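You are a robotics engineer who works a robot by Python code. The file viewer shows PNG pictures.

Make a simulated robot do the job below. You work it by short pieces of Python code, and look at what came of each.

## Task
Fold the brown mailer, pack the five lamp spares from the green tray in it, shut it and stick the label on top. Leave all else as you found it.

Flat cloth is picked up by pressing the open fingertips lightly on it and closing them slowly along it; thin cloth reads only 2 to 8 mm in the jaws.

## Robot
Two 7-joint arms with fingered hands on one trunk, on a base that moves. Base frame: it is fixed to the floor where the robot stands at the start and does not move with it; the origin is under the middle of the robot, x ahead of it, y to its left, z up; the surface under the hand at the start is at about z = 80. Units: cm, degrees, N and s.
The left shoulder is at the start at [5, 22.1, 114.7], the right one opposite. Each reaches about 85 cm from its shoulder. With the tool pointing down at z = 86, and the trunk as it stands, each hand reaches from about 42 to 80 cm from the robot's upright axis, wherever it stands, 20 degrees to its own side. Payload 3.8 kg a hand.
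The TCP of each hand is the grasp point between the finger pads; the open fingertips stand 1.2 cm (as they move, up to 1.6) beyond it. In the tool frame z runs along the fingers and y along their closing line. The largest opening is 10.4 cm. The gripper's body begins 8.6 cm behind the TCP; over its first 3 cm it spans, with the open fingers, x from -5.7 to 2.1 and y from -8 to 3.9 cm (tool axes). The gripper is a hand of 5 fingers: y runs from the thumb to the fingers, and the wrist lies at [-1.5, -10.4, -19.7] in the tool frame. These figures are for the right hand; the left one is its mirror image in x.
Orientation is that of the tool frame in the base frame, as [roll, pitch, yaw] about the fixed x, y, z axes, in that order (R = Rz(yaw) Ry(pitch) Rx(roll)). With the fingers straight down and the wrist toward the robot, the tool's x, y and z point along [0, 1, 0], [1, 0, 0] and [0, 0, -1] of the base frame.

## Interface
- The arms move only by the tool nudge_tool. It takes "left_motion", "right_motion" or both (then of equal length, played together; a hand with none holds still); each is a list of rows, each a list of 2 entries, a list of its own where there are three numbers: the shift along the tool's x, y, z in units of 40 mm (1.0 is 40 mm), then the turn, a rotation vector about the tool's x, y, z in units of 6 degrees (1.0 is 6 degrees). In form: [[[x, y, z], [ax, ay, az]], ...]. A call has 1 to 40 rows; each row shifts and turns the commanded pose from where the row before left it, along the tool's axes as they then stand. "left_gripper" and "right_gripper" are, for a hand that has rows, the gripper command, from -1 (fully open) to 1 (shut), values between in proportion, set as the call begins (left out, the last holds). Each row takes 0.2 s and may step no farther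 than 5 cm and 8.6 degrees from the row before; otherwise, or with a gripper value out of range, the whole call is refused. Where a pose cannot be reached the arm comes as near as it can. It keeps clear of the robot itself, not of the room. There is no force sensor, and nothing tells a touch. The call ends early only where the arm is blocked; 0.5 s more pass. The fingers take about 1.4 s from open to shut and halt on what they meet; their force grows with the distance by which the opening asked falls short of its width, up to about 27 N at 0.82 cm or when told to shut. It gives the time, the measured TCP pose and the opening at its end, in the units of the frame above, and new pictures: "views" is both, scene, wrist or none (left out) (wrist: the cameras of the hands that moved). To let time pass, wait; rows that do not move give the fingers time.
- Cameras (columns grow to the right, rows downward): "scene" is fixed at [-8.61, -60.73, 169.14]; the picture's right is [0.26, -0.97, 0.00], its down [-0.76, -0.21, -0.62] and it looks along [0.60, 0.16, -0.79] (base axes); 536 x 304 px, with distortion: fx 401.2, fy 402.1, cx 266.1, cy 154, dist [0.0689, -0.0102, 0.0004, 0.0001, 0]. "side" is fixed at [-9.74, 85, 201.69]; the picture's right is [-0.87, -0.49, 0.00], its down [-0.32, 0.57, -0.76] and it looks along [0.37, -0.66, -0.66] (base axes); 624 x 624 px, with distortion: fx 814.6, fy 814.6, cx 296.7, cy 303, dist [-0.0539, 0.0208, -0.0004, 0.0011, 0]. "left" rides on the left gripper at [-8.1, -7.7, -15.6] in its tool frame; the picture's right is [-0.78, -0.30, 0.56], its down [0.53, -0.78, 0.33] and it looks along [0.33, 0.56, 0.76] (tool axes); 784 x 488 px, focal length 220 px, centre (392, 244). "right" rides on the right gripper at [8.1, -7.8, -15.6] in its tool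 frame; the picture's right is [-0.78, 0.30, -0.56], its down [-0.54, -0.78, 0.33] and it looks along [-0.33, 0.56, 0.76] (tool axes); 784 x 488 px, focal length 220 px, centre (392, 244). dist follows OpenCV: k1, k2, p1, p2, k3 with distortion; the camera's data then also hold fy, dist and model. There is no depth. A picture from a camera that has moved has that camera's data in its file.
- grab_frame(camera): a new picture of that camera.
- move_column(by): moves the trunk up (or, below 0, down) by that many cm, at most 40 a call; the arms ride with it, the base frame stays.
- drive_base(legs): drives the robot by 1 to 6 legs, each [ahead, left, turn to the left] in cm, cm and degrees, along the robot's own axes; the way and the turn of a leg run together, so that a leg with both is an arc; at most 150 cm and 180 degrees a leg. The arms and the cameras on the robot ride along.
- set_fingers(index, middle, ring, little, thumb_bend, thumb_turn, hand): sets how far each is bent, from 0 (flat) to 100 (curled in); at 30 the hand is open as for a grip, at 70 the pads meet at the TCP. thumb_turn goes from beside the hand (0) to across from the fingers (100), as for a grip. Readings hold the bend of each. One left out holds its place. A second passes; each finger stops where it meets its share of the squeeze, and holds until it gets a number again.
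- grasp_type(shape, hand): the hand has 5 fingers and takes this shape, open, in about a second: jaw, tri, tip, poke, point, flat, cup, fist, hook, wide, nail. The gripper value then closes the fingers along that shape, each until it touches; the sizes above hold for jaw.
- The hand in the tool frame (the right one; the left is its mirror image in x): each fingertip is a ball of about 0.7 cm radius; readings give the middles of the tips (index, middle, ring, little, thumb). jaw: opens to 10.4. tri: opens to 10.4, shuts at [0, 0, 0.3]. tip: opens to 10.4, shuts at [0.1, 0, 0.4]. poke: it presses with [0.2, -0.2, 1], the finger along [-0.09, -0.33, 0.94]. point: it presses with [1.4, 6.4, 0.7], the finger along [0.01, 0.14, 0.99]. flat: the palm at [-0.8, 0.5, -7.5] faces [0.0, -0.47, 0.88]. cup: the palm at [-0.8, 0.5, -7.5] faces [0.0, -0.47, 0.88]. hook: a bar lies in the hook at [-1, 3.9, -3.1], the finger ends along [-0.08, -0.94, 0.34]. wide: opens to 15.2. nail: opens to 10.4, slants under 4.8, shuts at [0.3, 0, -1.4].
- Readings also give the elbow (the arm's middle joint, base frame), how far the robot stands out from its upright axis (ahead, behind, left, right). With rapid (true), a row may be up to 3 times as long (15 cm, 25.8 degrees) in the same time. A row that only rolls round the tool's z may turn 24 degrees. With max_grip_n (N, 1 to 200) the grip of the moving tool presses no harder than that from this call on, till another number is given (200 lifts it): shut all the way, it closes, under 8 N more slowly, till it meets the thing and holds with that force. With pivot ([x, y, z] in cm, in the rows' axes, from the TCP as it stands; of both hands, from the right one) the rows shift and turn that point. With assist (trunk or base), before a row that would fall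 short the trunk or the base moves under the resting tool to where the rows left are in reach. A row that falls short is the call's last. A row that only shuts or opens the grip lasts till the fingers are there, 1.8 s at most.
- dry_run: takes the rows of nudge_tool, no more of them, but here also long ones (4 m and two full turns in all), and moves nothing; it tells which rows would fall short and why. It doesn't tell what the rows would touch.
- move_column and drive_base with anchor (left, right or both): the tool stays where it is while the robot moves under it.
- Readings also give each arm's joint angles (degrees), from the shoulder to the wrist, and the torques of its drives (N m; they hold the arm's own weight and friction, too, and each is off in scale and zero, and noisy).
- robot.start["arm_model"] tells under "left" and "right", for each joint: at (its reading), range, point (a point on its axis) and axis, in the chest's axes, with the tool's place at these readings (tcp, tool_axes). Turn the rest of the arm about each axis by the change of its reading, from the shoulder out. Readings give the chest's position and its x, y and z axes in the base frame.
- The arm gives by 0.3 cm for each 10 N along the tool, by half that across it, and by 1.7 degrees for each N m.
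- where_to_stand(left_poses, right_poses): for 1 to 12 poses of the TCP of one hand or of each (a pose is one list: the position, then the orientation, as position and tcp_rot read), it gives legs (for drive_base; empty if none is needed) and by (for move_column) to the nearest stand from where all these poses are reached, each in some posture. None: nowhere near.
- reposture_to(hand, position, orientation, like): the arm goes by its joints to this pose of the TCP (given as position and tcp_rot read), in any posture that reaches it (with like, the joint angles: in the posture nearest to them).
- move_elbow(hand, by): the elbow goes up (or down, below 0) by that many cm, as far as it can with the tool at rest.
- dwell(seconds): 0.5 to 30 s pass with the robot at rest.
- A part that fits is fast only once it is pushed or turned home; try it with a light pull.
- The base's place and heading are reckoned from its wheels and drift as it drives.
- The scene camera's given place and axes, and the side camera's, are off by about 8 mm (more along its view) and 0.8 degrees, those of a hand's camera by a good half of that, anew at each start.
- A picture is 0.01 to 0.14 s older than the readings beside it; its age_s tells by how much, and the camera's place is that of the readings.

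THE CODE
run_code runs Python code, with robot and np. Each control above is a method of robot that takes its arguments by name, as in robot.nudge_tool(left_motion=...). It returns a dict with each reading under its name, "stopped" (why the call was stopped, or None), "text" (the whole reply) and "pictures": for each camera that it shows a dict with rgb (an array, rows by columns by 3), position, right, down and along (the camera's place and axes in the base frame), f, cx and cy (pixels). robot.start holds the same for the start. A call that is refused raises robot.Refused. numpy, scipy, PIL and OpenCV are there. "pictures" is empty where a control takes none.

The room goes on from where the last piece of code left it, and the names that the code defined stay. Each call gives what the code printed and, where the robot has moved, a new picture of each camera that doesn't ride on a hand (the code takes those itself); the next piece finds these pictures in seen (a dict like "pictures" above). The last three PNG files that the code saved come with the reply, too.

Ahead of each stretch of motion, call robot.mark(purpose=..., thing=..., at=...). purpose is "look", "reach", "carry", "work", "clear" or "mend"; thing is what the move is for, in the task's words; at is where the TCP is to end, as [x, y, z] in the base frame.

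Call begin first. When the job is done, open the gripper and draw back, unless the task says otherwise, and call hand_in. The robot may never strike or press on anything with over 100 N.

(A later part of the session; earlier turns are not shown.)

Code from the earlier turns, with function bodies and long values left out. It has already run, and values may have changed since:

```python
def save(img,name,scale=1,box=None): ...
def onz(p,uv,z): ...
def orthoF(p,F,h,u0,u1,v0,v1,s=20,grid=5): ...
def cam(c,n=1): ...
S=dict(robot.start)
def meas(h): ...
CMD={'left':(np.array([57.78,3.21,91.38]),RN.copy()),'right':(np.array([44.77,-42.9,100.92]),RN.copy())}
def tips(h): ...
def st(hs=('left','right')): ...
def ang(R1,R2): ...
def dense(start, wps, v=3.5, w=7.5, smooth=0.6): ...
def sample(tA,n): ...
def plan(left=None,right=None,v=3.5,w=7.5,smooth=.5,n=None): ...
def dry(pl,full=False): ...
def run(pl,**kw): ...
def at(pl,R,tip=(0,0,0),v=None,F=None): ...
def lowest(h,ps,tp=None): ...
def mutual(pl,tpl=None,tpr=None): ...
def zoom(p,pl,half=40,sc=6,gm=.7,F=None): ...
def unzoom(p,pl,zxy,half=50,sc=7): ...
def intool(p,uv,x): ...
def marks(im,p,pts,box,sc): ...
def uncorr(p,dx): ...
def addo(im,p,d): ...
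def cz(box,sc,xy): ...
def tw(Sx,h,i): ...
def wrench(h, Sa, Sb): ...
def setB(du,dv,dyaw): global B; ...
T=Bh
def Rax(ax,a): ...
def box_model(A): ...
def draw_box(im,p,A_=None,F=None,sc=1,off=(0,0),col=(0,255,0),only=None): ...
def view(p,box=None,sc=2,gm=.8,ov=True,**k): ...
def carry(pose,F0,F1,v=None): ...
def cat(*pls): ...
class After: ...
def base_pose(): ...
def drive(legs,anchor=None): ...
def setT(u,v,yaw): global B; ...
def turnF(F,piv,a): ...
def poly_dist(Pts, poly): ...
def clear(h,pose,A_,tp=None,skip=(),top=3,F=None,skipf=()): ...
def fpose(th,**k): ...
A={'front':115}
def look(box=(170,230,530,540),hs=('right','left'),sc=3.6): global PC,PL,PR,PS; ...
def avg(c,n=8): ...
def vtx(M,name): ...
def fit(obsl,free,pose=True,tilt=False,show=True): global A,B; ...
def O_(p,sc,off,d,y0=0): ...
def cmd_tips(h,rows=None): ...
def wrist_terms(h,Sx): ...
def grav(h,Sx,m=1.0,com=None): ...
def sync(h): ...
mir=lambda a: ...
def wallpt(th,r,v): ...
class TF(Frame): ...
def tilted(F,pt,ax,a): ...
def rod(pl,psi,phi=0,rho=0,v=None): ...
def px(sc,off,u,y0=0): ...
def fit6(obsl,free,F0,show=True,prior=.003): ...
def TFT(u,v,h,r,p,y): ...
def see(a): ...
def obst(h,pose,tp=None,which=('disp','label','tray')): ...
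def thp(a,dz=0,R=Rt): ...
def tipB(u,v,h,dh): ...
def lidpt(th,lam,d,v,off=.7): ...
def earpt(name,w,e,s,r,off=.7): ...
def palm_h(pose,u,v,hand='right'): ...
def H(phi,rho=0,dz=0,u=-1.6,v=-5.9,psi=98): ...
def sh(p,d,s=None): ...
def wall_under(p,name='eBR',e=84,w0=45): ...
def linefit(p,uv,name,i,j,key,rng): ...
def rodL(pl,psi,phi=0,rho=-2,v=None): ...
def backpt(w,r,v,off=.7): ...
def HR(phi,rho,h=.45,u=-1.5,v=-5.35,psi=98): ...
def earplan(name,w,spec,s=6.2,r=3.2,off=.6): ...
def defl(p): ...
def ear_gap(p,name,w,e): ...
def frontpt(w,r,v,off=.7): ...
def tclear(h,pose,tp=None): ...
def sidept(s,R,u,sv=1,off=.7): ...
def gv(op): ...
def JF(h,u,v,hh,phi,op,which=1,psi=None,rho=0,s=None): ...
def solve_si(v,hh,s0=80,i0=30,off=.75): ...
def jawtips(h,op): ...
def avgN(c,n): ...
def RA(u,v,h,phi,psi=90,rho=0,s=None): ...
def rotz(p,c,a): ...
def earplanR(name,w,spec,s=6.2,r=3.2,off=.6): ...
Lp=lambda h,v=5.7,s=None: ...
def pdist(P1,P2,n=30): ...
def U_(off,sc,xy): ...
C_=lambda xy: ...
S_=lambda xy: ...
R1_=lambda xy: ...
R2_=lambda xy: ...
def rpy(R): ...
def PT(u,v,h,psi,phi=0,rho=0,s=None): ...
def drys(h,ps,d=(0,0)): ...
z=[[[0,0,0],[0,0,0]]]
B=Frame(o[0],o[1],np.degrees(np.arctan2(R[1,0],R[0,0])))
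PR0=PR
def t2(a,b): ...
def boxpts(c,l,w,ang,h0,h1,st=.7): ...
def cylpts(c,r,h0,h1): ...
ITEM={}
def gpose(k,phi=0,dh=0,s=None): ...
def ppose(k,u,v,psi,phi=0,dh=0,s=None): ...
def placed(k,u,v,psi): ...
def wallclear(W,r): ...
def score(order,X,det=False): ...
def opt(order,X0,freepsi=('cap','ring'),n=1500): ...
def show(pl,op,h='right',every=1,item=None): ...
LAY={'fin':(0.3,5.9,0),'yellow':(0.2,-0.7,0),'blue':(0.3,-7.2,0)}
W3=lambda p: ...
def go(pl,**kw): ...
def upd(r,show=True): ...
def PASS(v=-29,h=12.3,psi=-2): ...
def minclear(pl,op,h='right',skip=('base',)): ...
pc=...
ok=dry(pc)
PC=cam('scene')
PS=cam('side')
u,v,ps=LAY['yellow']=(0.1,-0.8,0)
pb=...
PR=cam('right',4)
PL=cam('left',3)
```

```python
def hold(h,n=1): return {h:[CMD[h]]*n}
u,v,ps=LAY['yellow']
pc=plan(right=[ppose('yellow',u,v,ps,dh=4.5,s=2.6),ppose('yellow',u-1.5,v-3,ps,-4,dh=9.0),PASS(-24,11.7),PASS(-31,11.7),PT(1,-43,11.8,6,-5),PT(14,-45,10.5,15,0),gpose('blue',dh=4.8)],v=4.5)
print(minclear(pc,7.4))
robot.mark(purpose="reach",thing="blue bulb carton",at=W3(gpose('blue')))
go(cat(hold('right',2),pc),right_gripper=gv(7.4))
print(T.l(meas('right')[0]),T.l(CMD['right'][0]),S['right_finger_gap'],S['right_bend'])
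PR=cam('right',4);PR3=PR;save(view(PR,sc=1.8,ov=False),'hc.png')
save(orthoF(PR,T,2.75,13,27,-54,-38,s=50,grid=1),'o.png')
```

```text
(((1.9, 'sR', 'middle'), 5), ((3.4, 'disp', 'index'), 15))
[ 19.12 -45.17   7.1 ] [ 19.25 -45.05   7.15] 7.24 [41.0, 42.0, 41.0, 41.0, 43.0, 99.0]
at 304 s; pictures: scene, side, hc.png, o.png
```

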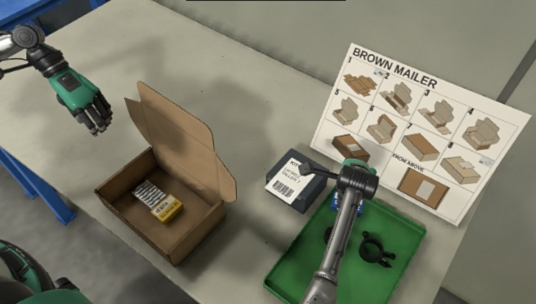

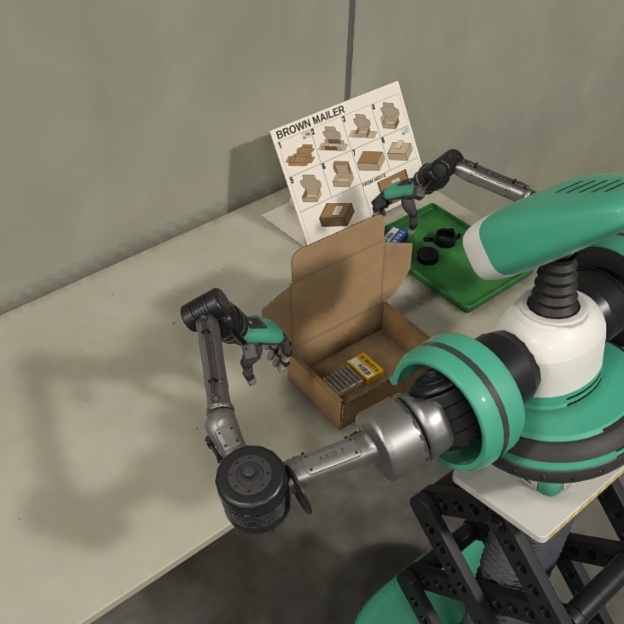

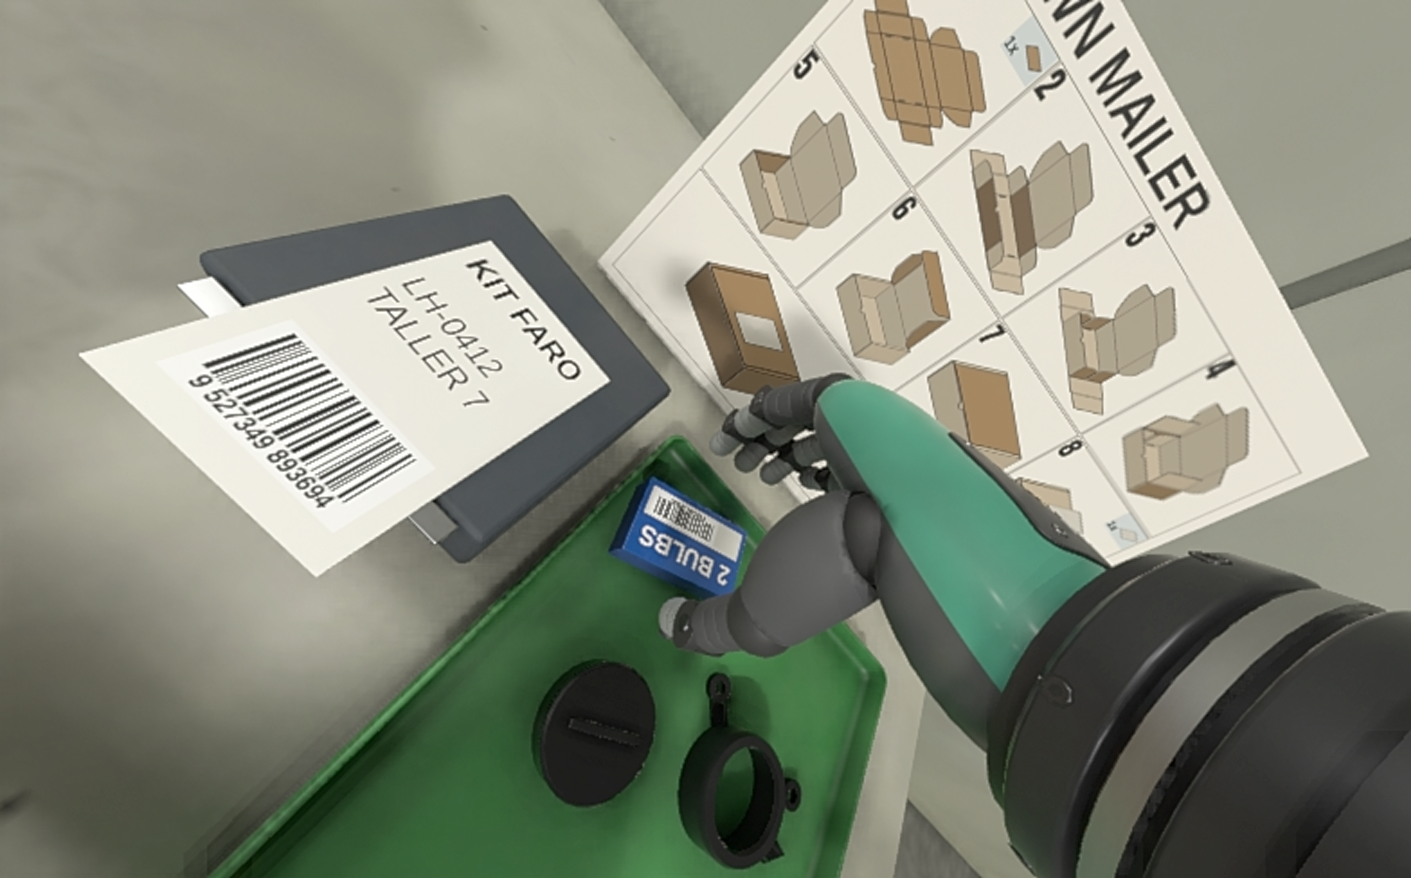

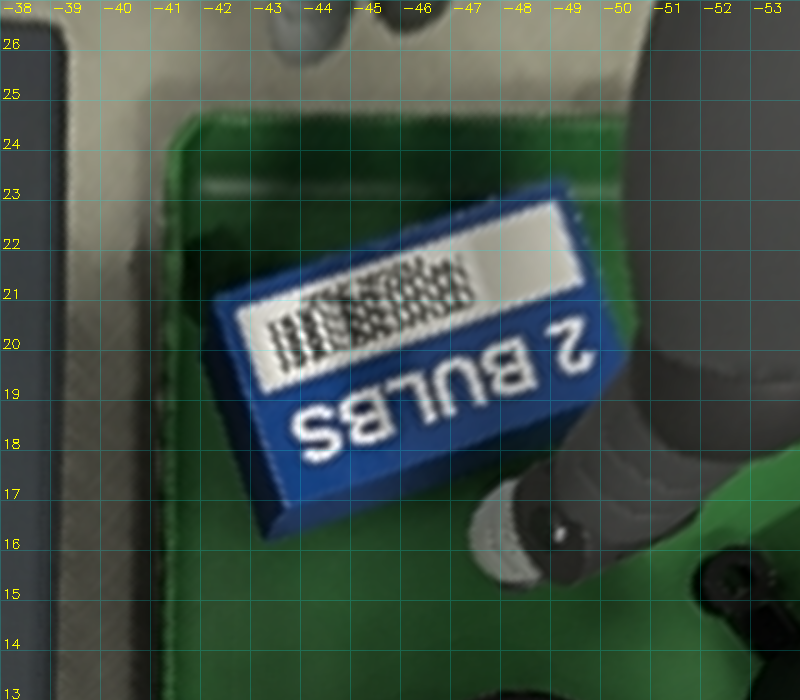

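```python
ITEM['blue'].update(c=(20.05,-46.52),psi=19,w=4.4,h=2.3,xo=1.4)
pa=plan(right=[gpose('blue',dh=2.2,s=1.8),gpose('blue',s=1.2)])
robot.mark(purpose="reach",thing="blue bulb carton",at=W3(gpose('blue')))
go(pa,right_gripper=gv(5.7))
upd(robot.nudge_tool(right_motion=z,right_gripper=1.0,max_grip_n=12))
print(T.l(meas('right')[0]),T.l(CMD['right'][0]),S['right_finger_gap'],S['right_bend'],S['right_fingertips'])
PR=cam('right',4);PR4=PR;save(view(PR,sc=1.8,ov=False),'hc.png')
PL=cam('left',4);PC=cam('scene');PS=cam('side')
save(np.hstack([orthoF(p,B,2.3,-9,9,-13,13,s=20,grid=2) for p in (PL,PC,PS)]),'o.png')
```

```text
[ 19.56 -45.13   2.23] [ 19.59 -45.2    2.3 ] 4.04 [55.0, 55.0, 56.0, 59.0, 55.0, 100.0] [[0.64, 2.75, 0.35], [-1.11, 2.67, 0.29], [-2.88, 2.6, -0.02], [-4.37, 2.46, -1.2], [0.12, -2.82, 0.37]]
at 307 s; pictures: scene, side, hc.png, o.png
```

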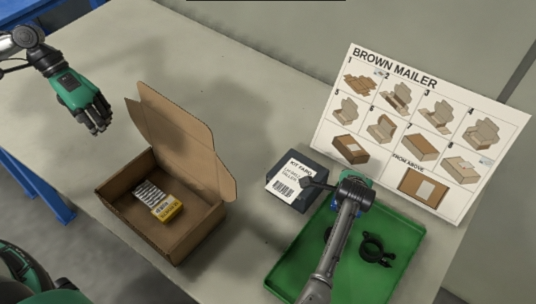

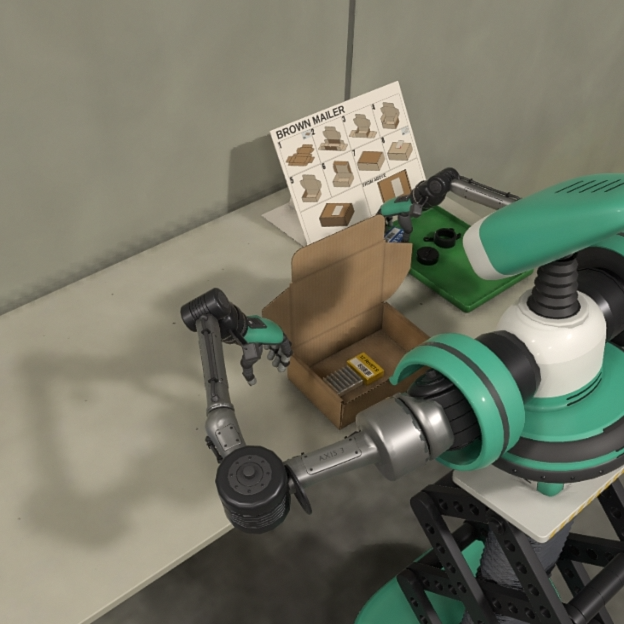

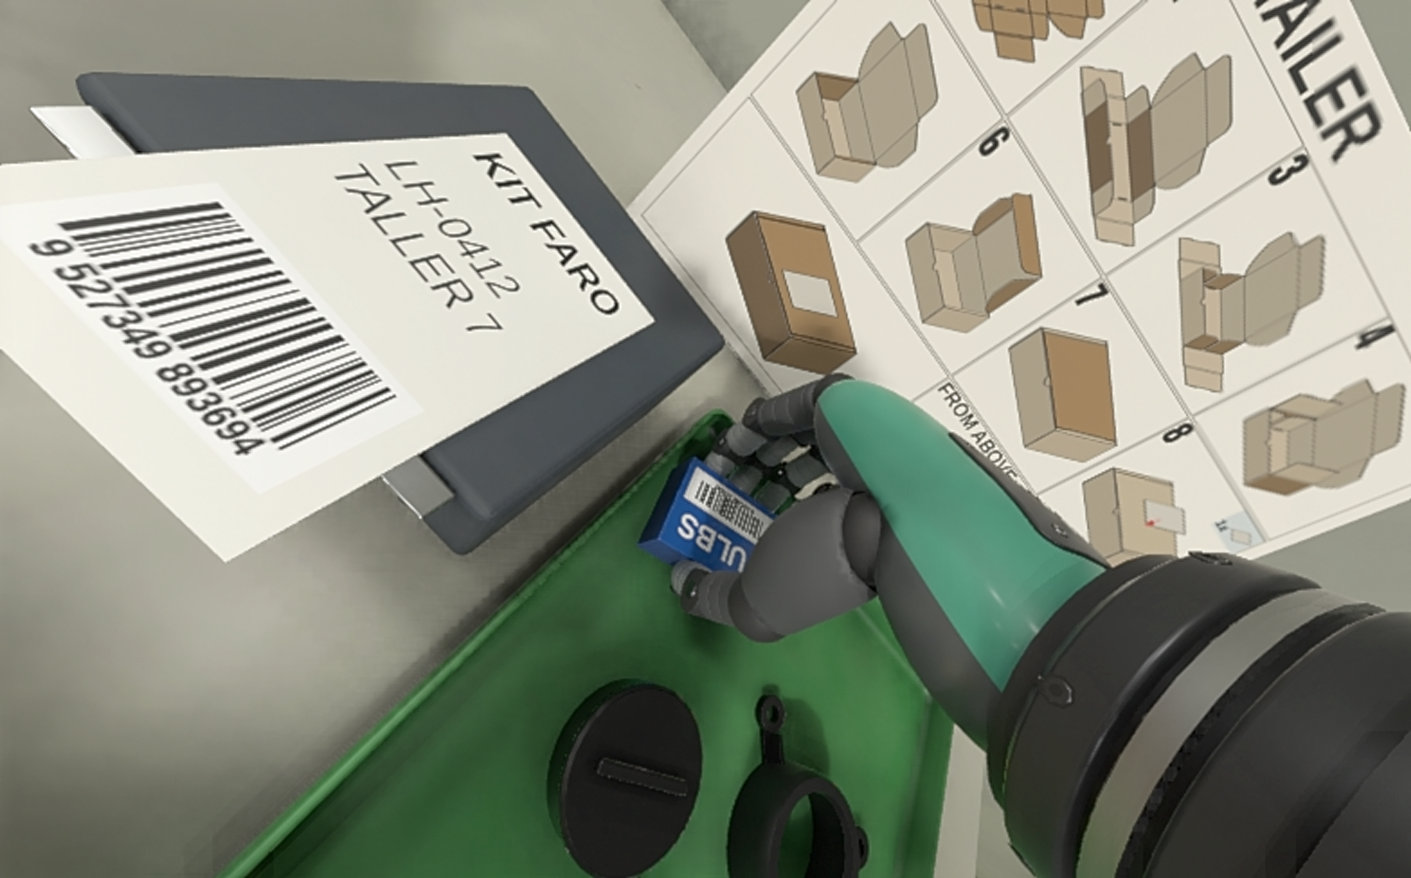

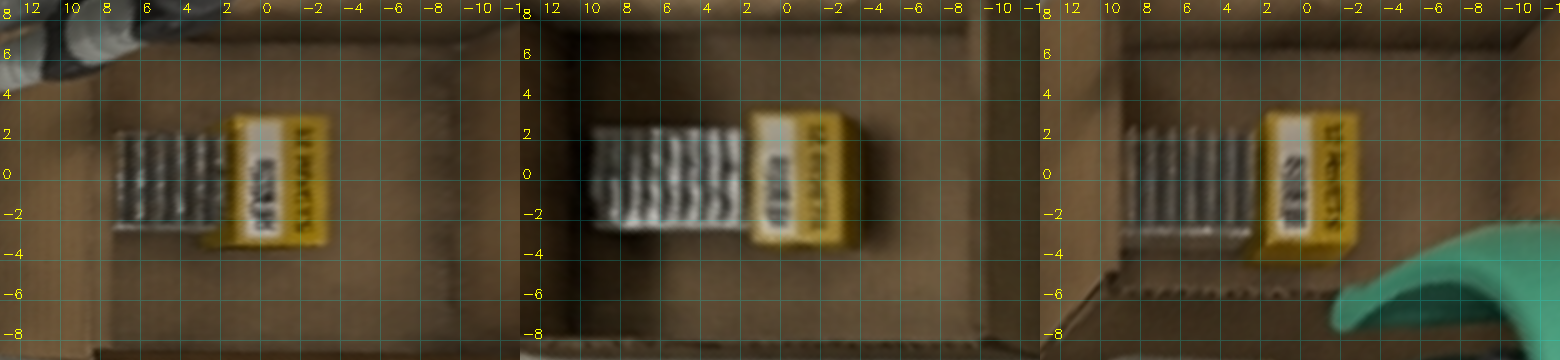

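```python
p,R=meas('right')
e=[(onz(PR,U_((0,0),1.8,a),82.8)[0]-p)@R for a in[(693,460),(660,540)]];print(np.round(e,2))
xl=np.mean([a[0] for a in e]);ITEM['blue']['xo']=float(7.35/2-xl);print(ITEM['blue']['xo'])
ITEM['blue']['c']=tuple(T.l(p)[:2]-ITEM['blue']['xo']*np.array([-np.sin(np.radians(19)),np.cos(np.radians(19))]))
u,v,ps=LAY['blue']=(0.1,-7.15,0)
pb=plan(right=[gpose('blue',dh=3.5,s=2.2),PT(14,-45.5,10,14,0),PT(1,-43.5,12,6,-5),PASS(-31,12.6),PASS(-25,12.6),ppose('blue',u-1,v-.3,ps,-3,dh=8.8),ppose('blue',u,v,ps,dh=4.5,s=2.5),ppose('blue',u,v,ps,s=1.4)],v=4.2)
print(minclear(pb,4.2))
for b in pb['right'][-9:]: print(B.l(b[0]).round(1),clear('right',b,A,jawtips('right',4.2),top=2,skip=('base',)))
if minclear(pb,4.2)[0][0][0]>0.4:
    robot.mark(purpose="carry",thing="blue bulb carton",at=W3(pb['right'][-1]))
    go(pb);st(('right',))
    PR=cam('right',4);PL=cam('left',3);save(np.vstack([view(PR,(200,130,600,450),sc=2.6,ov=False),view(PL,(300,80,700,300),sc=2.6,ov=False)]),'hc.png')
```

```text
[[ 2.23  1.97 -0.57]
 [ 2.35 -2.18 -0.57]]
1.387434985011132
(((1.0, 'iR', 'little'), 20), ((3.2, 'disp', 'index'), 1))
[ -2.2 -13.   12.2] [(2.9, 'iR', 'index'), (2.9, 'sR', 'index')]
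[-1.5 -9.1 11.5] [(2.7, 'iR', 'ring'), (2.8, 'sR', 'ring')]
[-0.8 -6.4 10.3] [(3.1, 'iR', 'ring'), (3.4, 'iR', 'little')]
[-0.2 -5.9  8.1] [(2.0, 'iR', 'little'), (2.4, 'sR', 'little')]
[ 0.1 -5.8  6.2] [(1.5, 'iR', 'little'), (1.8, 'eBR', 'little')]
[ 0.1 -5.8  4.8] [(1.3, 'iR', 'little'), (1.6, 'eBR', 'little')]
[ 0.1 -5.8  3.4] [(1.2, 'iR', 'little'), (1.5, 'eBR', 'little')]
[ 0.1 -5.8  2.4] [(1.0, 'iR', 'little'), (1.3, 'eBR', 'little')]
[ 0.1 -5.8  2.1] [(1.0, 'iR', 'little'), (1.3, 'eBR', 'little')]
right tcp [ 0.14 -5.75  2.07] err [ 0.04  0.01 -0.08] rot err [ 0.2  -0.   -0.02] gap 3.91 bend [55.0, 55.0, 56.0, 60.0, 55.0, 100.0]
   tips [[2.72, -5.15, 1.62], [2.75, -6.85, 1.64], [2.74, -8.64, 2.08], [2.39, -10.03, 3.2], [-2.63, -5.72, 1.71]]
   q [65.4, 35.7, -85.3, 127.2, 23.1, -94.4, 89.3] elbow [7.6, -55.37, 101.3]
at 312 s; pictures: scene, side, hc.png
```

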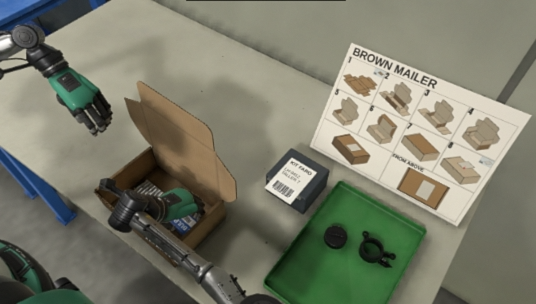

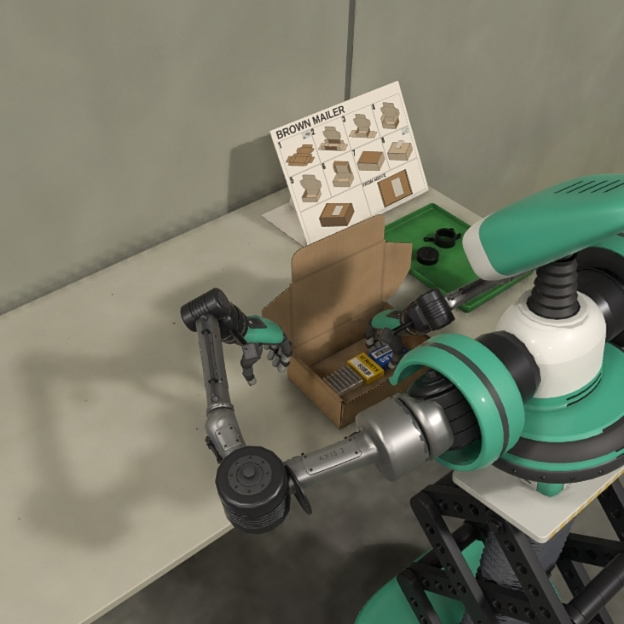

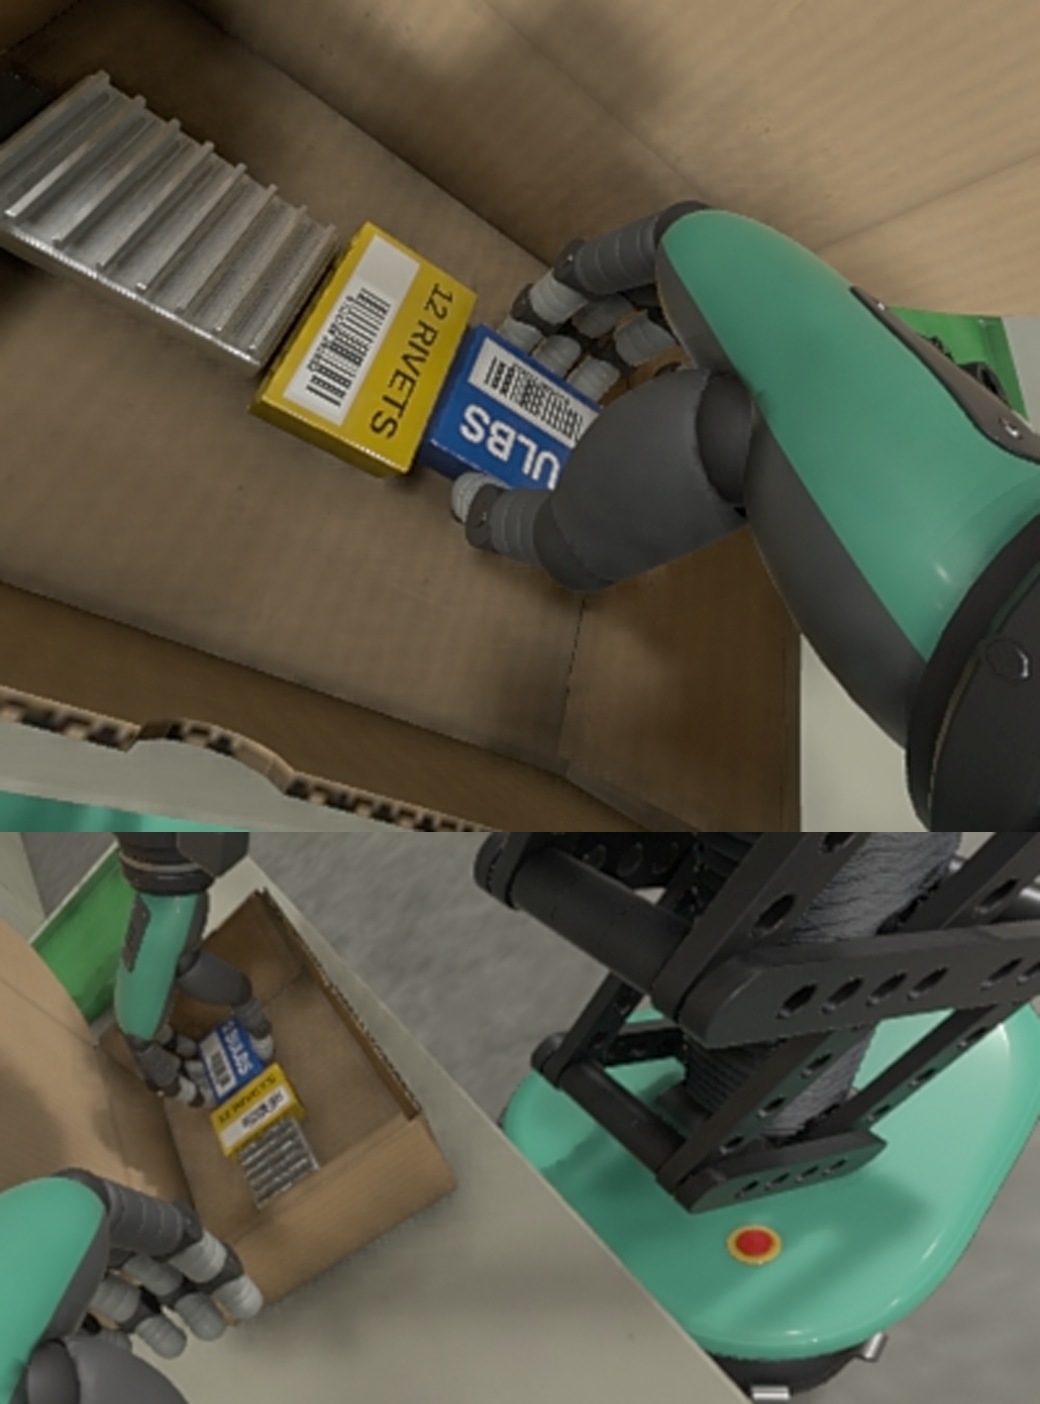

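```python
PR5=PR
save(np.vstack([np.hstack([orthoF(PR3,T,hh,6,18,-64,-44,s=32,grid=1),orthoF(PR0,T,hh,6,18,-64,-44,s=32,grid=1)]) for hh in(2.15,2.9)]),'o.png')
save(np.vstack([np.hstack([orthoF(PR5,B,hh,-5,5,-8,11,s=32,grid=1),orthoF(PL,B,hh,-5,5,-8,11,s=32,grid=1)]) for hh in(2.15,2.6)]),'o2.png')
print(B.l(PR5['position']),B.l(PL['position']))
```

```text
[-7.36  3.03 17.62] [-8.01 30.74 30.72]
at 312 s; pictures: o.png, o2.png
```

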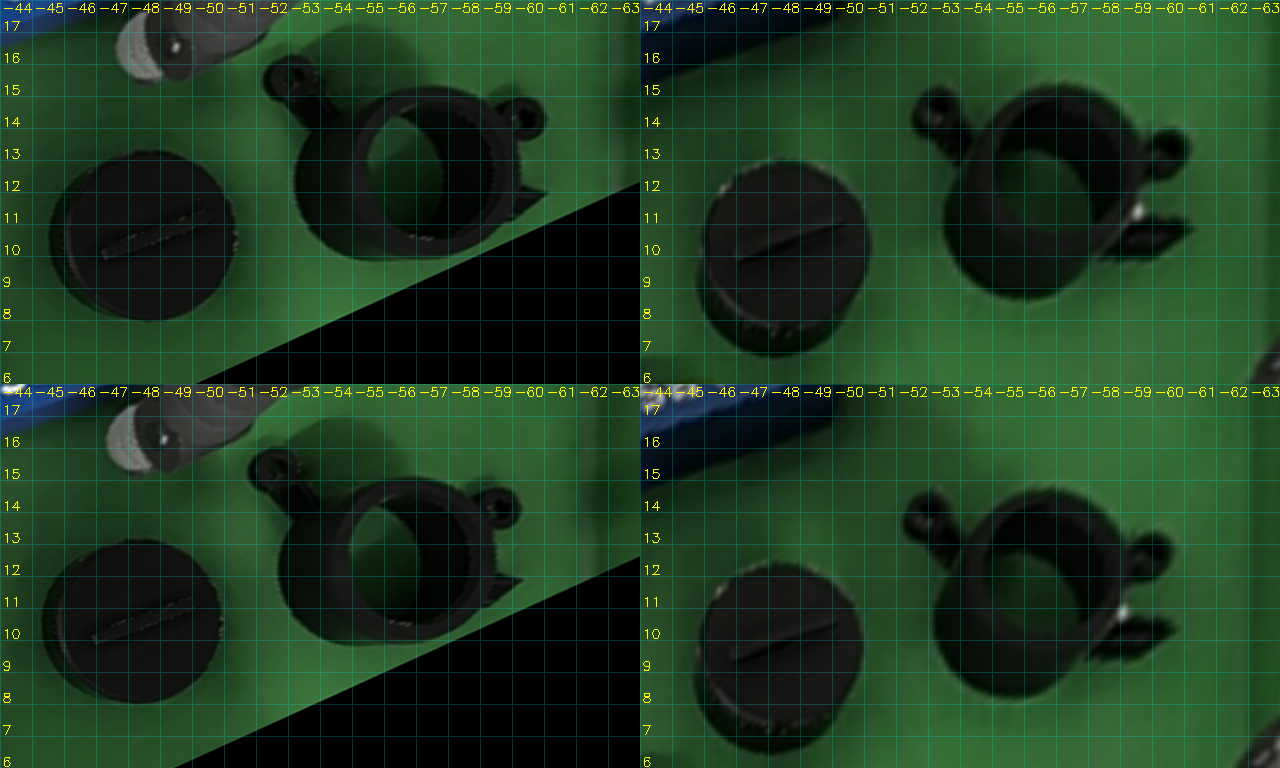

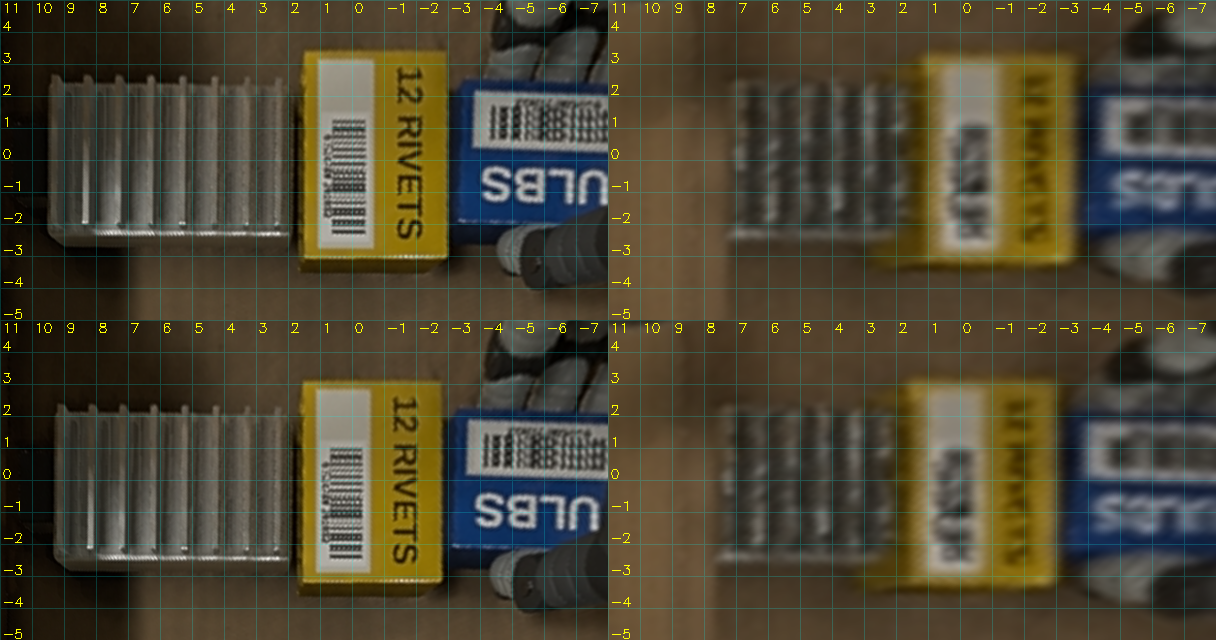

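```python
ITEM['ring'].update(c=(12.5,-56.8),w=5.15,h=2.2,psi=-8);ITEM['cap'].update(c=(10.55,-48.65),w=5.25,h=1.8,psi=0)
u,v,ps=LAY['blue']
pc=plan(right=[ppose('blue',u,v+.1,ps,dh=4.5,s=2.6),ppose('blue',u-1.2,v,ps,-4,dh=8.6),PASS(-24,11.9),PASS(-31,11.9),PT(1,-46,11.5,-5,-5),gpose('ring',dh=5),gpose('ring',s=1.6)],v=4.5)
print(minclear(pc,6.7))
if minclear(pc,6.7)[0][0][0]>0.5:
    robot.mark(purpose="reach",thing="black ring lamp spare",at=W3(gpose('ring')))
    go(cat(hold('right',2),pc),right_gripper=gv(6.7))
    print(T.l(meas('right')[0]),T.l(CMD['right'][0]),S['right_finger_gap'],S['right_bend'])
    PR=cam('right',4);a=view(PR,(280,170,540,400),sc=3.4,gm=.55,ov=False)
    if max(S['right_bend'][:4])-min(S['right_bend'][:4])<=2:
        upd(robot.nudge_tool(right_motion=z,right_gripper=1.0,max_grip_n=10))
        print(T.l(meas('right')[0]),S['right_finger_gap'],S['right_bend'],S['right_fingertips'])
    PR=cam('right',4);save(np.vstack([a,view(PR,(280,170,540,400),sc=3.4,gm=.55,ov=False)]),'hc.png')
```

```text
(((1.1, 'iR', 'little'), 0), ((7.9, 'label', 'index'), 10))
[ 12.56 -56.62   2.24] [ 12.53 -56.55   2.2 ] 6.6 [44.0, 45.0, 44.0, 44.0, 45.0, 99.0]
[ 12.56 -56.6    2.26] 4.62 [52.0, 52.0, 56.0, 56.0, 53.0, 100.0] [[0.57, 3.12, 0.44], [-1.12, 3.1, 0.44], [-2.76, 2.53, 0.11], [-4.28, 2.74, -1.14], [0.05, -3.18, 0.23]]
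at 319 s; pictures: scene, side, hc.png
```

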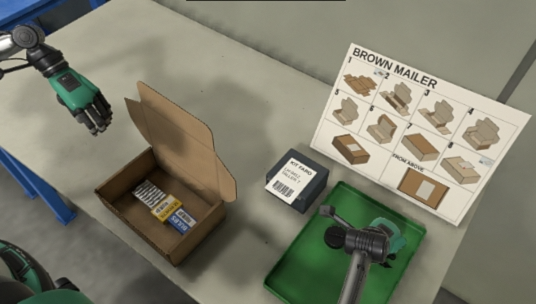

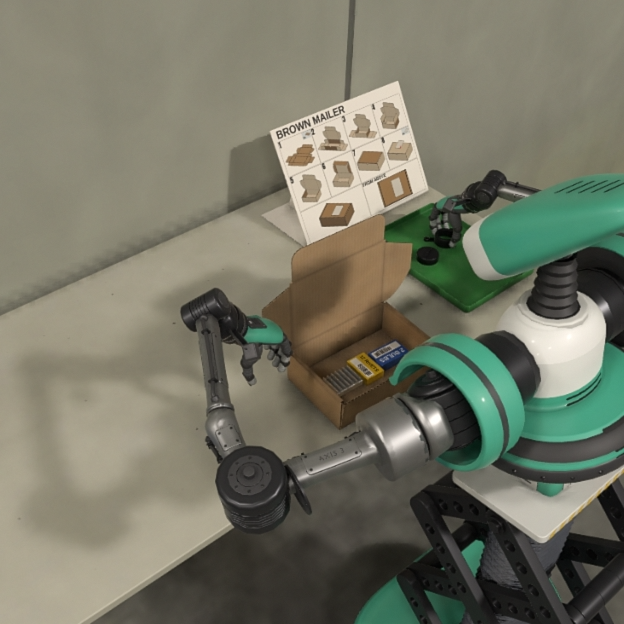

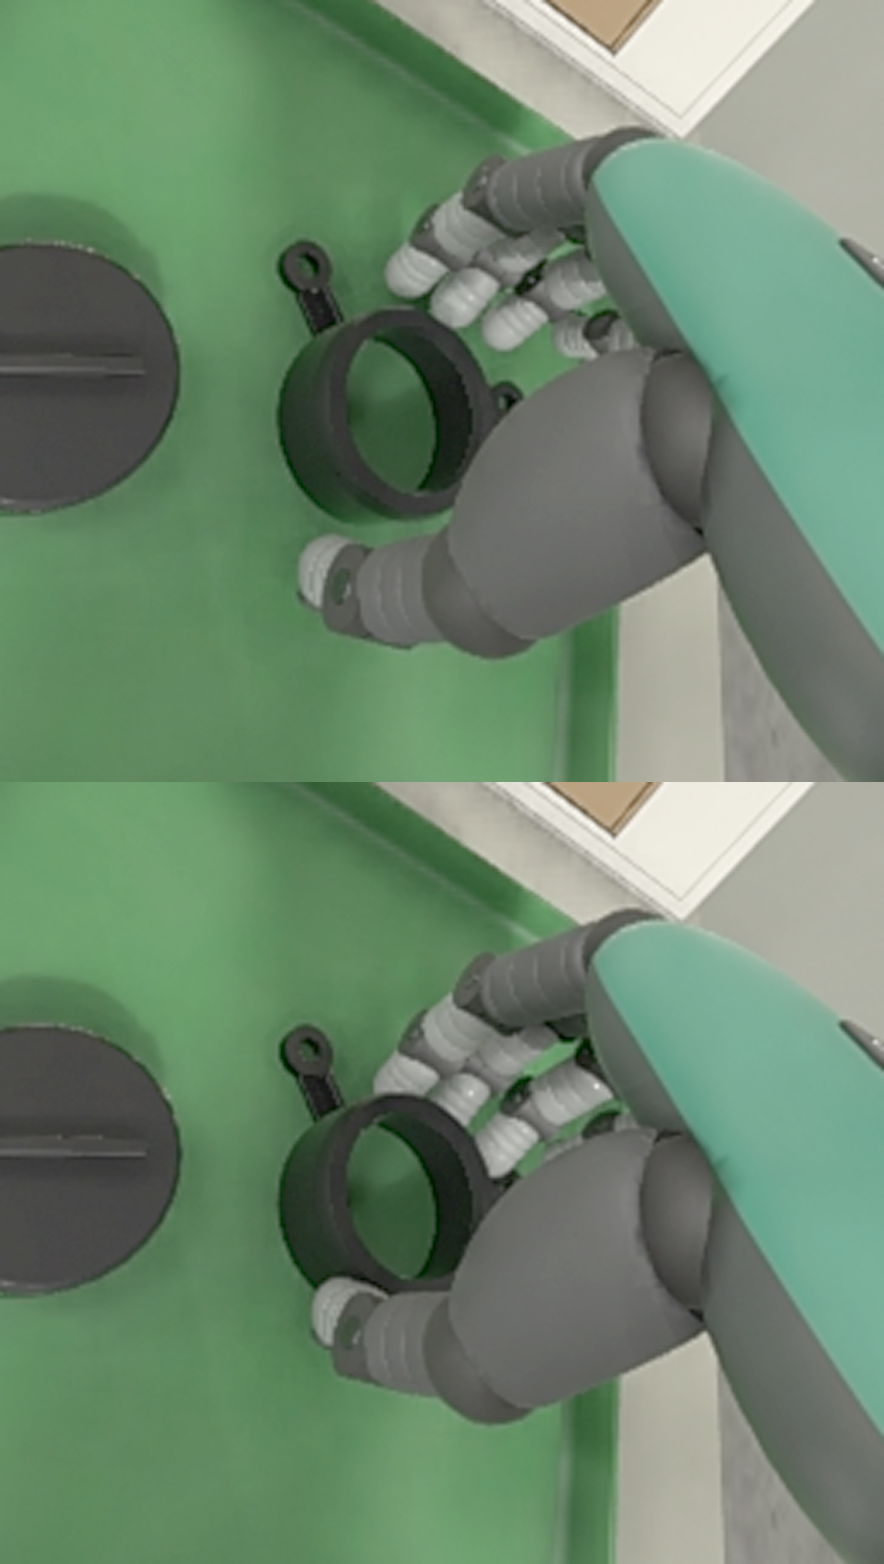

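```python
PR6=PR
u,v,ps=LAY['ring']=(0.15,5.5,0)
pb=plan(right=[gpose('ring',dh=3.8,s=2.2),PT(1,-46,11.5,-5,-5),PASS(-31,12.5),PASS(-25,12.5),ppose('ring',u-1,v-3,ps,-3,dh=9.5),ppose('ring',u,v,ps,dh=6),ppose('ring',u,v,ps,dh=2.55,s=1.3)],v=4.2)
print(minclear(pb,4.7))
robot.mark(purpose="carry",thing="black ring lamp spare",at=W3(pb['right'][-1]))
go(pb);st(('right',))
PR=cam('right',4);PL=cam('left',3);PC=cam('scene');save(np.vstack([view(PR,(250,150,550,400),sc=3.4,gm=.6,ov=False),view(PL,(340,100,490,250),sc=6.8,gm=.6,ov=False)]),'hc.png')
```

```text
(((2.6, 'lid', 'middle'), 20), ((8.7, 'label', 'index'), 7))
right tcp [0.22 5.62 4.55] err [ 0.07 -0.13 -0.05] rot err [-0.2   0.1   0.08] gap 4.38 bend [53.0, 52.0, 57.0, 58.0, 54.0, 100.0]
   tips [[3.09, 6.28, 4.15], [3.21, 4.56, 4.16], [2.64, 2.78, 4.48], [2.84, 1.38, 5.87], [-2.92, 5.45, 4.21]]
   q [74.4, 12.3, -88.7, 110.8, 30.2, -99.8, 95.4] elbow [16.2, -46.73, 102.97]
at 323 s; pictures: scene, side, hc.png
```

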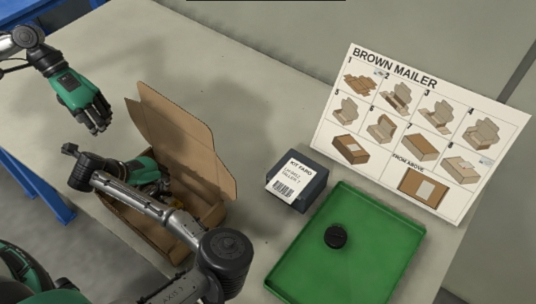

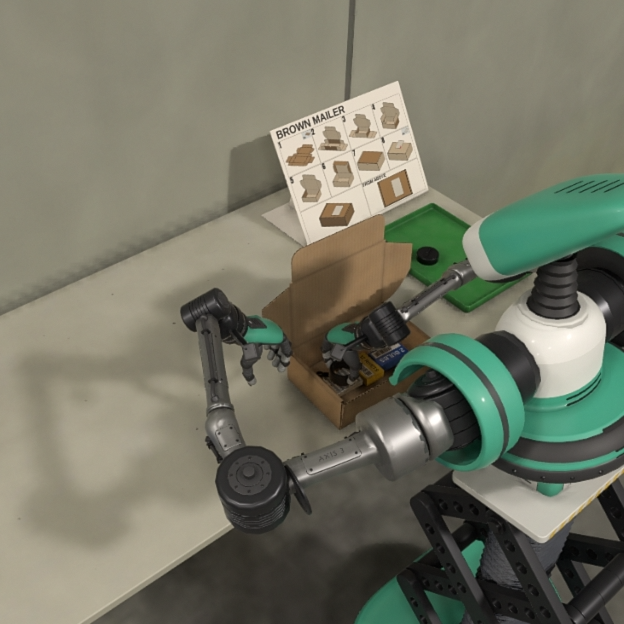

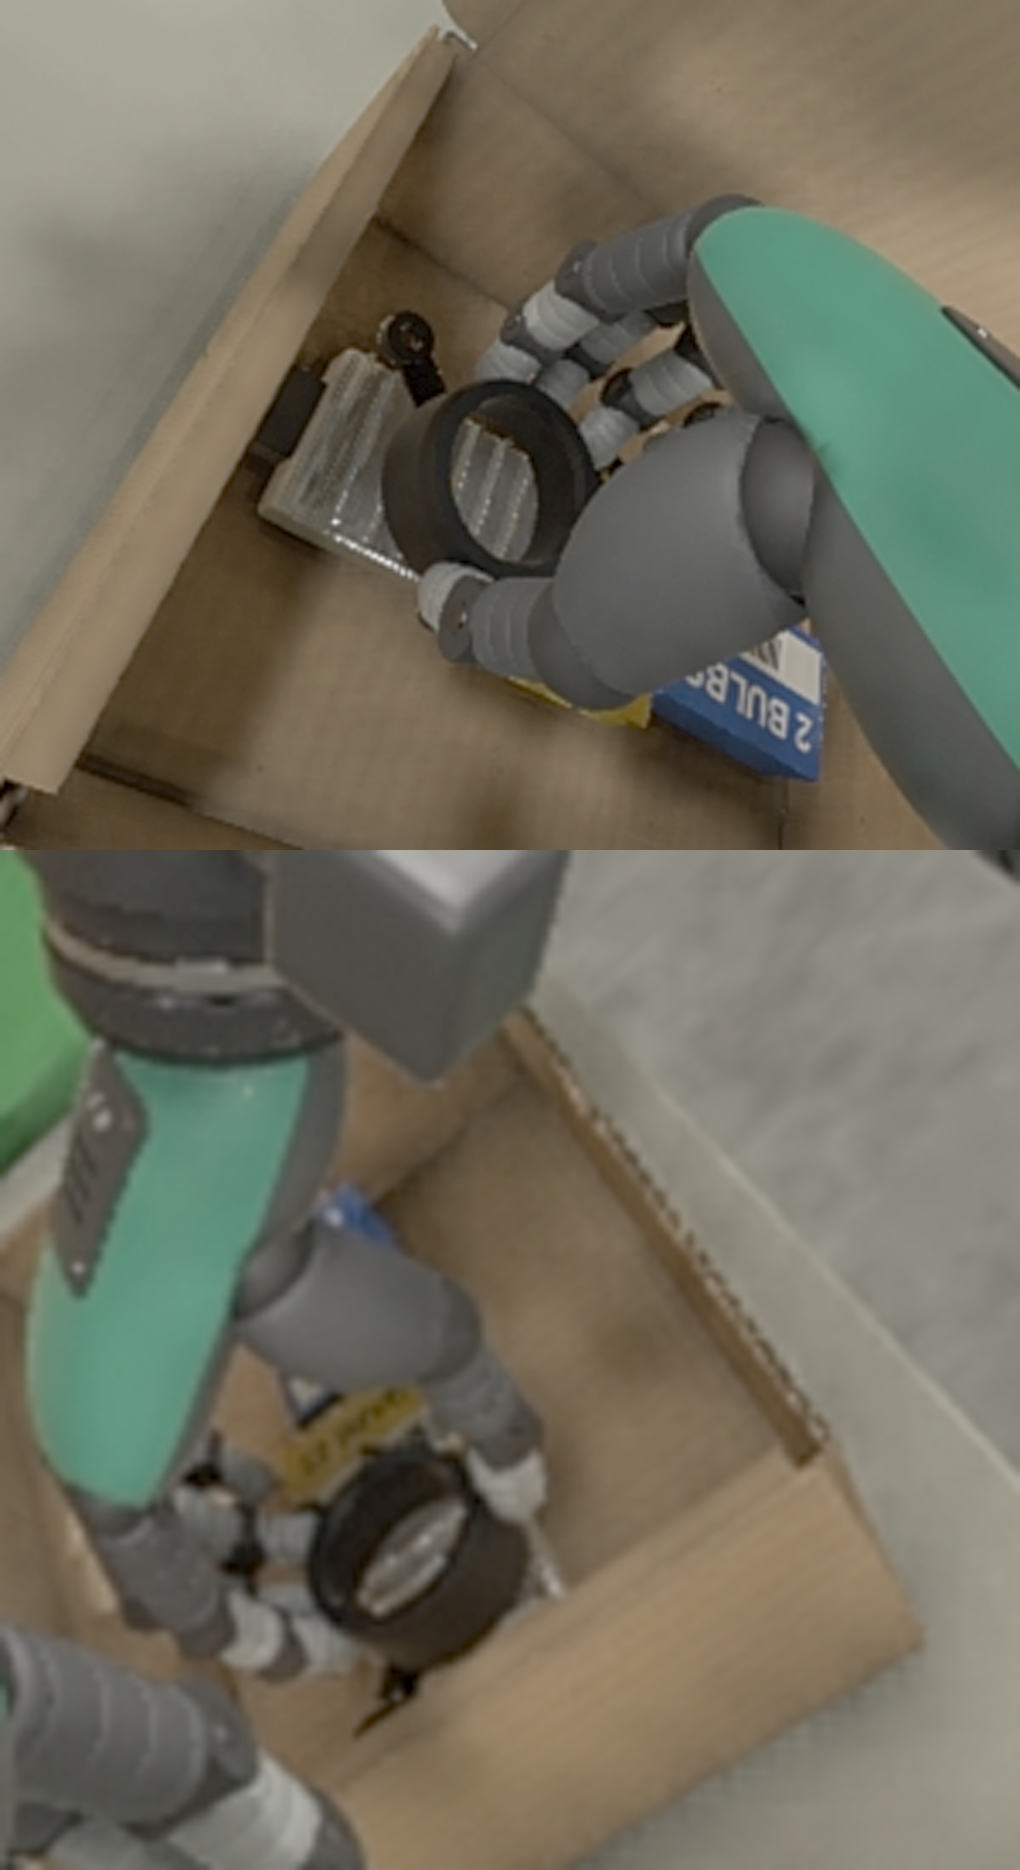

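```python
u,v,ps=LAY['ring']
pc=plan(right=[ppose('ring',u,v,ps,dh=6.2,s=2.6),ppose('ring',u-1.5,v-4,ps,-4,dh=9.0),PASS(-24,11.8),PASS(-31,11.8),PT(1,-43.5,11,-1,-5),gpose('cap',dh=4.5),gpose('cap',s=1.6)],v=4.5)
print(minclear(pc,6.7))
if minclear(pc,6.7)[0][0][0]>0.5:
    robot.mark(purpose="reach",thing="black cap lamp spare",at=W3(gpose('cap')))
    go(cat(hold('right',2),pc),right_gripper=gv(6.7))
    print(T.l(meas('right')[0]),T.l(CMD['right'][0]),S['right_finger_gap'],S['right_bend'])
    PR=cam('right',4);a=view(PR,(280,170,540,400),sc=3.4,gm=.55,ov=False)
    if max(S['right_bend'][:4])-min(S['right_bend'][:4])<=2:
        upd(robot.nudge_tool(right_motion=z,right_gripper=1.0,max_grip_n=10))
        print(T.l(meas('right')[0]),S['right_finger_gap'],S['right_bend'],S['right_fingertips'])
    PR=cam('right',4);PR7=PR;save(np.vstack([a,view(PR,(280,170,540,400),sc=3.4,gm=.55,ov=False)]),'hc.png')
    PL=cam('left',4);PC=cam('scene');PS=cam('side')
    save(np.hstack([orthoF(p,B,2.6,-9,9,-13,13,s=20,grid=2) for p in (PL,PC,PS)]),'o.png')
```

```text
(((2.1, 'sR', 'index'), 6), ((6.3, 'disp', 'index'), 13))
[ 10.75 -48.44   1.84] [ 10.55 -48.4    1.8 ] 6.91 [44.0, 44.0, 44.0, 44.0, 44.0, 99.0]
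[ 10.73 -48.44   1.83] 4.55 [54.0, 54.0, 58.0, 59.0, 53.0, 100.0] [[0.6, 2.84, 0.36], [-1.13, 2.78, 0.42], [-2.77, 2.23, 0.1], [-4.23, 2.38, -1.18], [-0.09, -3.45, 0.35]]
at 330 s; pictures: scene, side, hc.png, o.png
```

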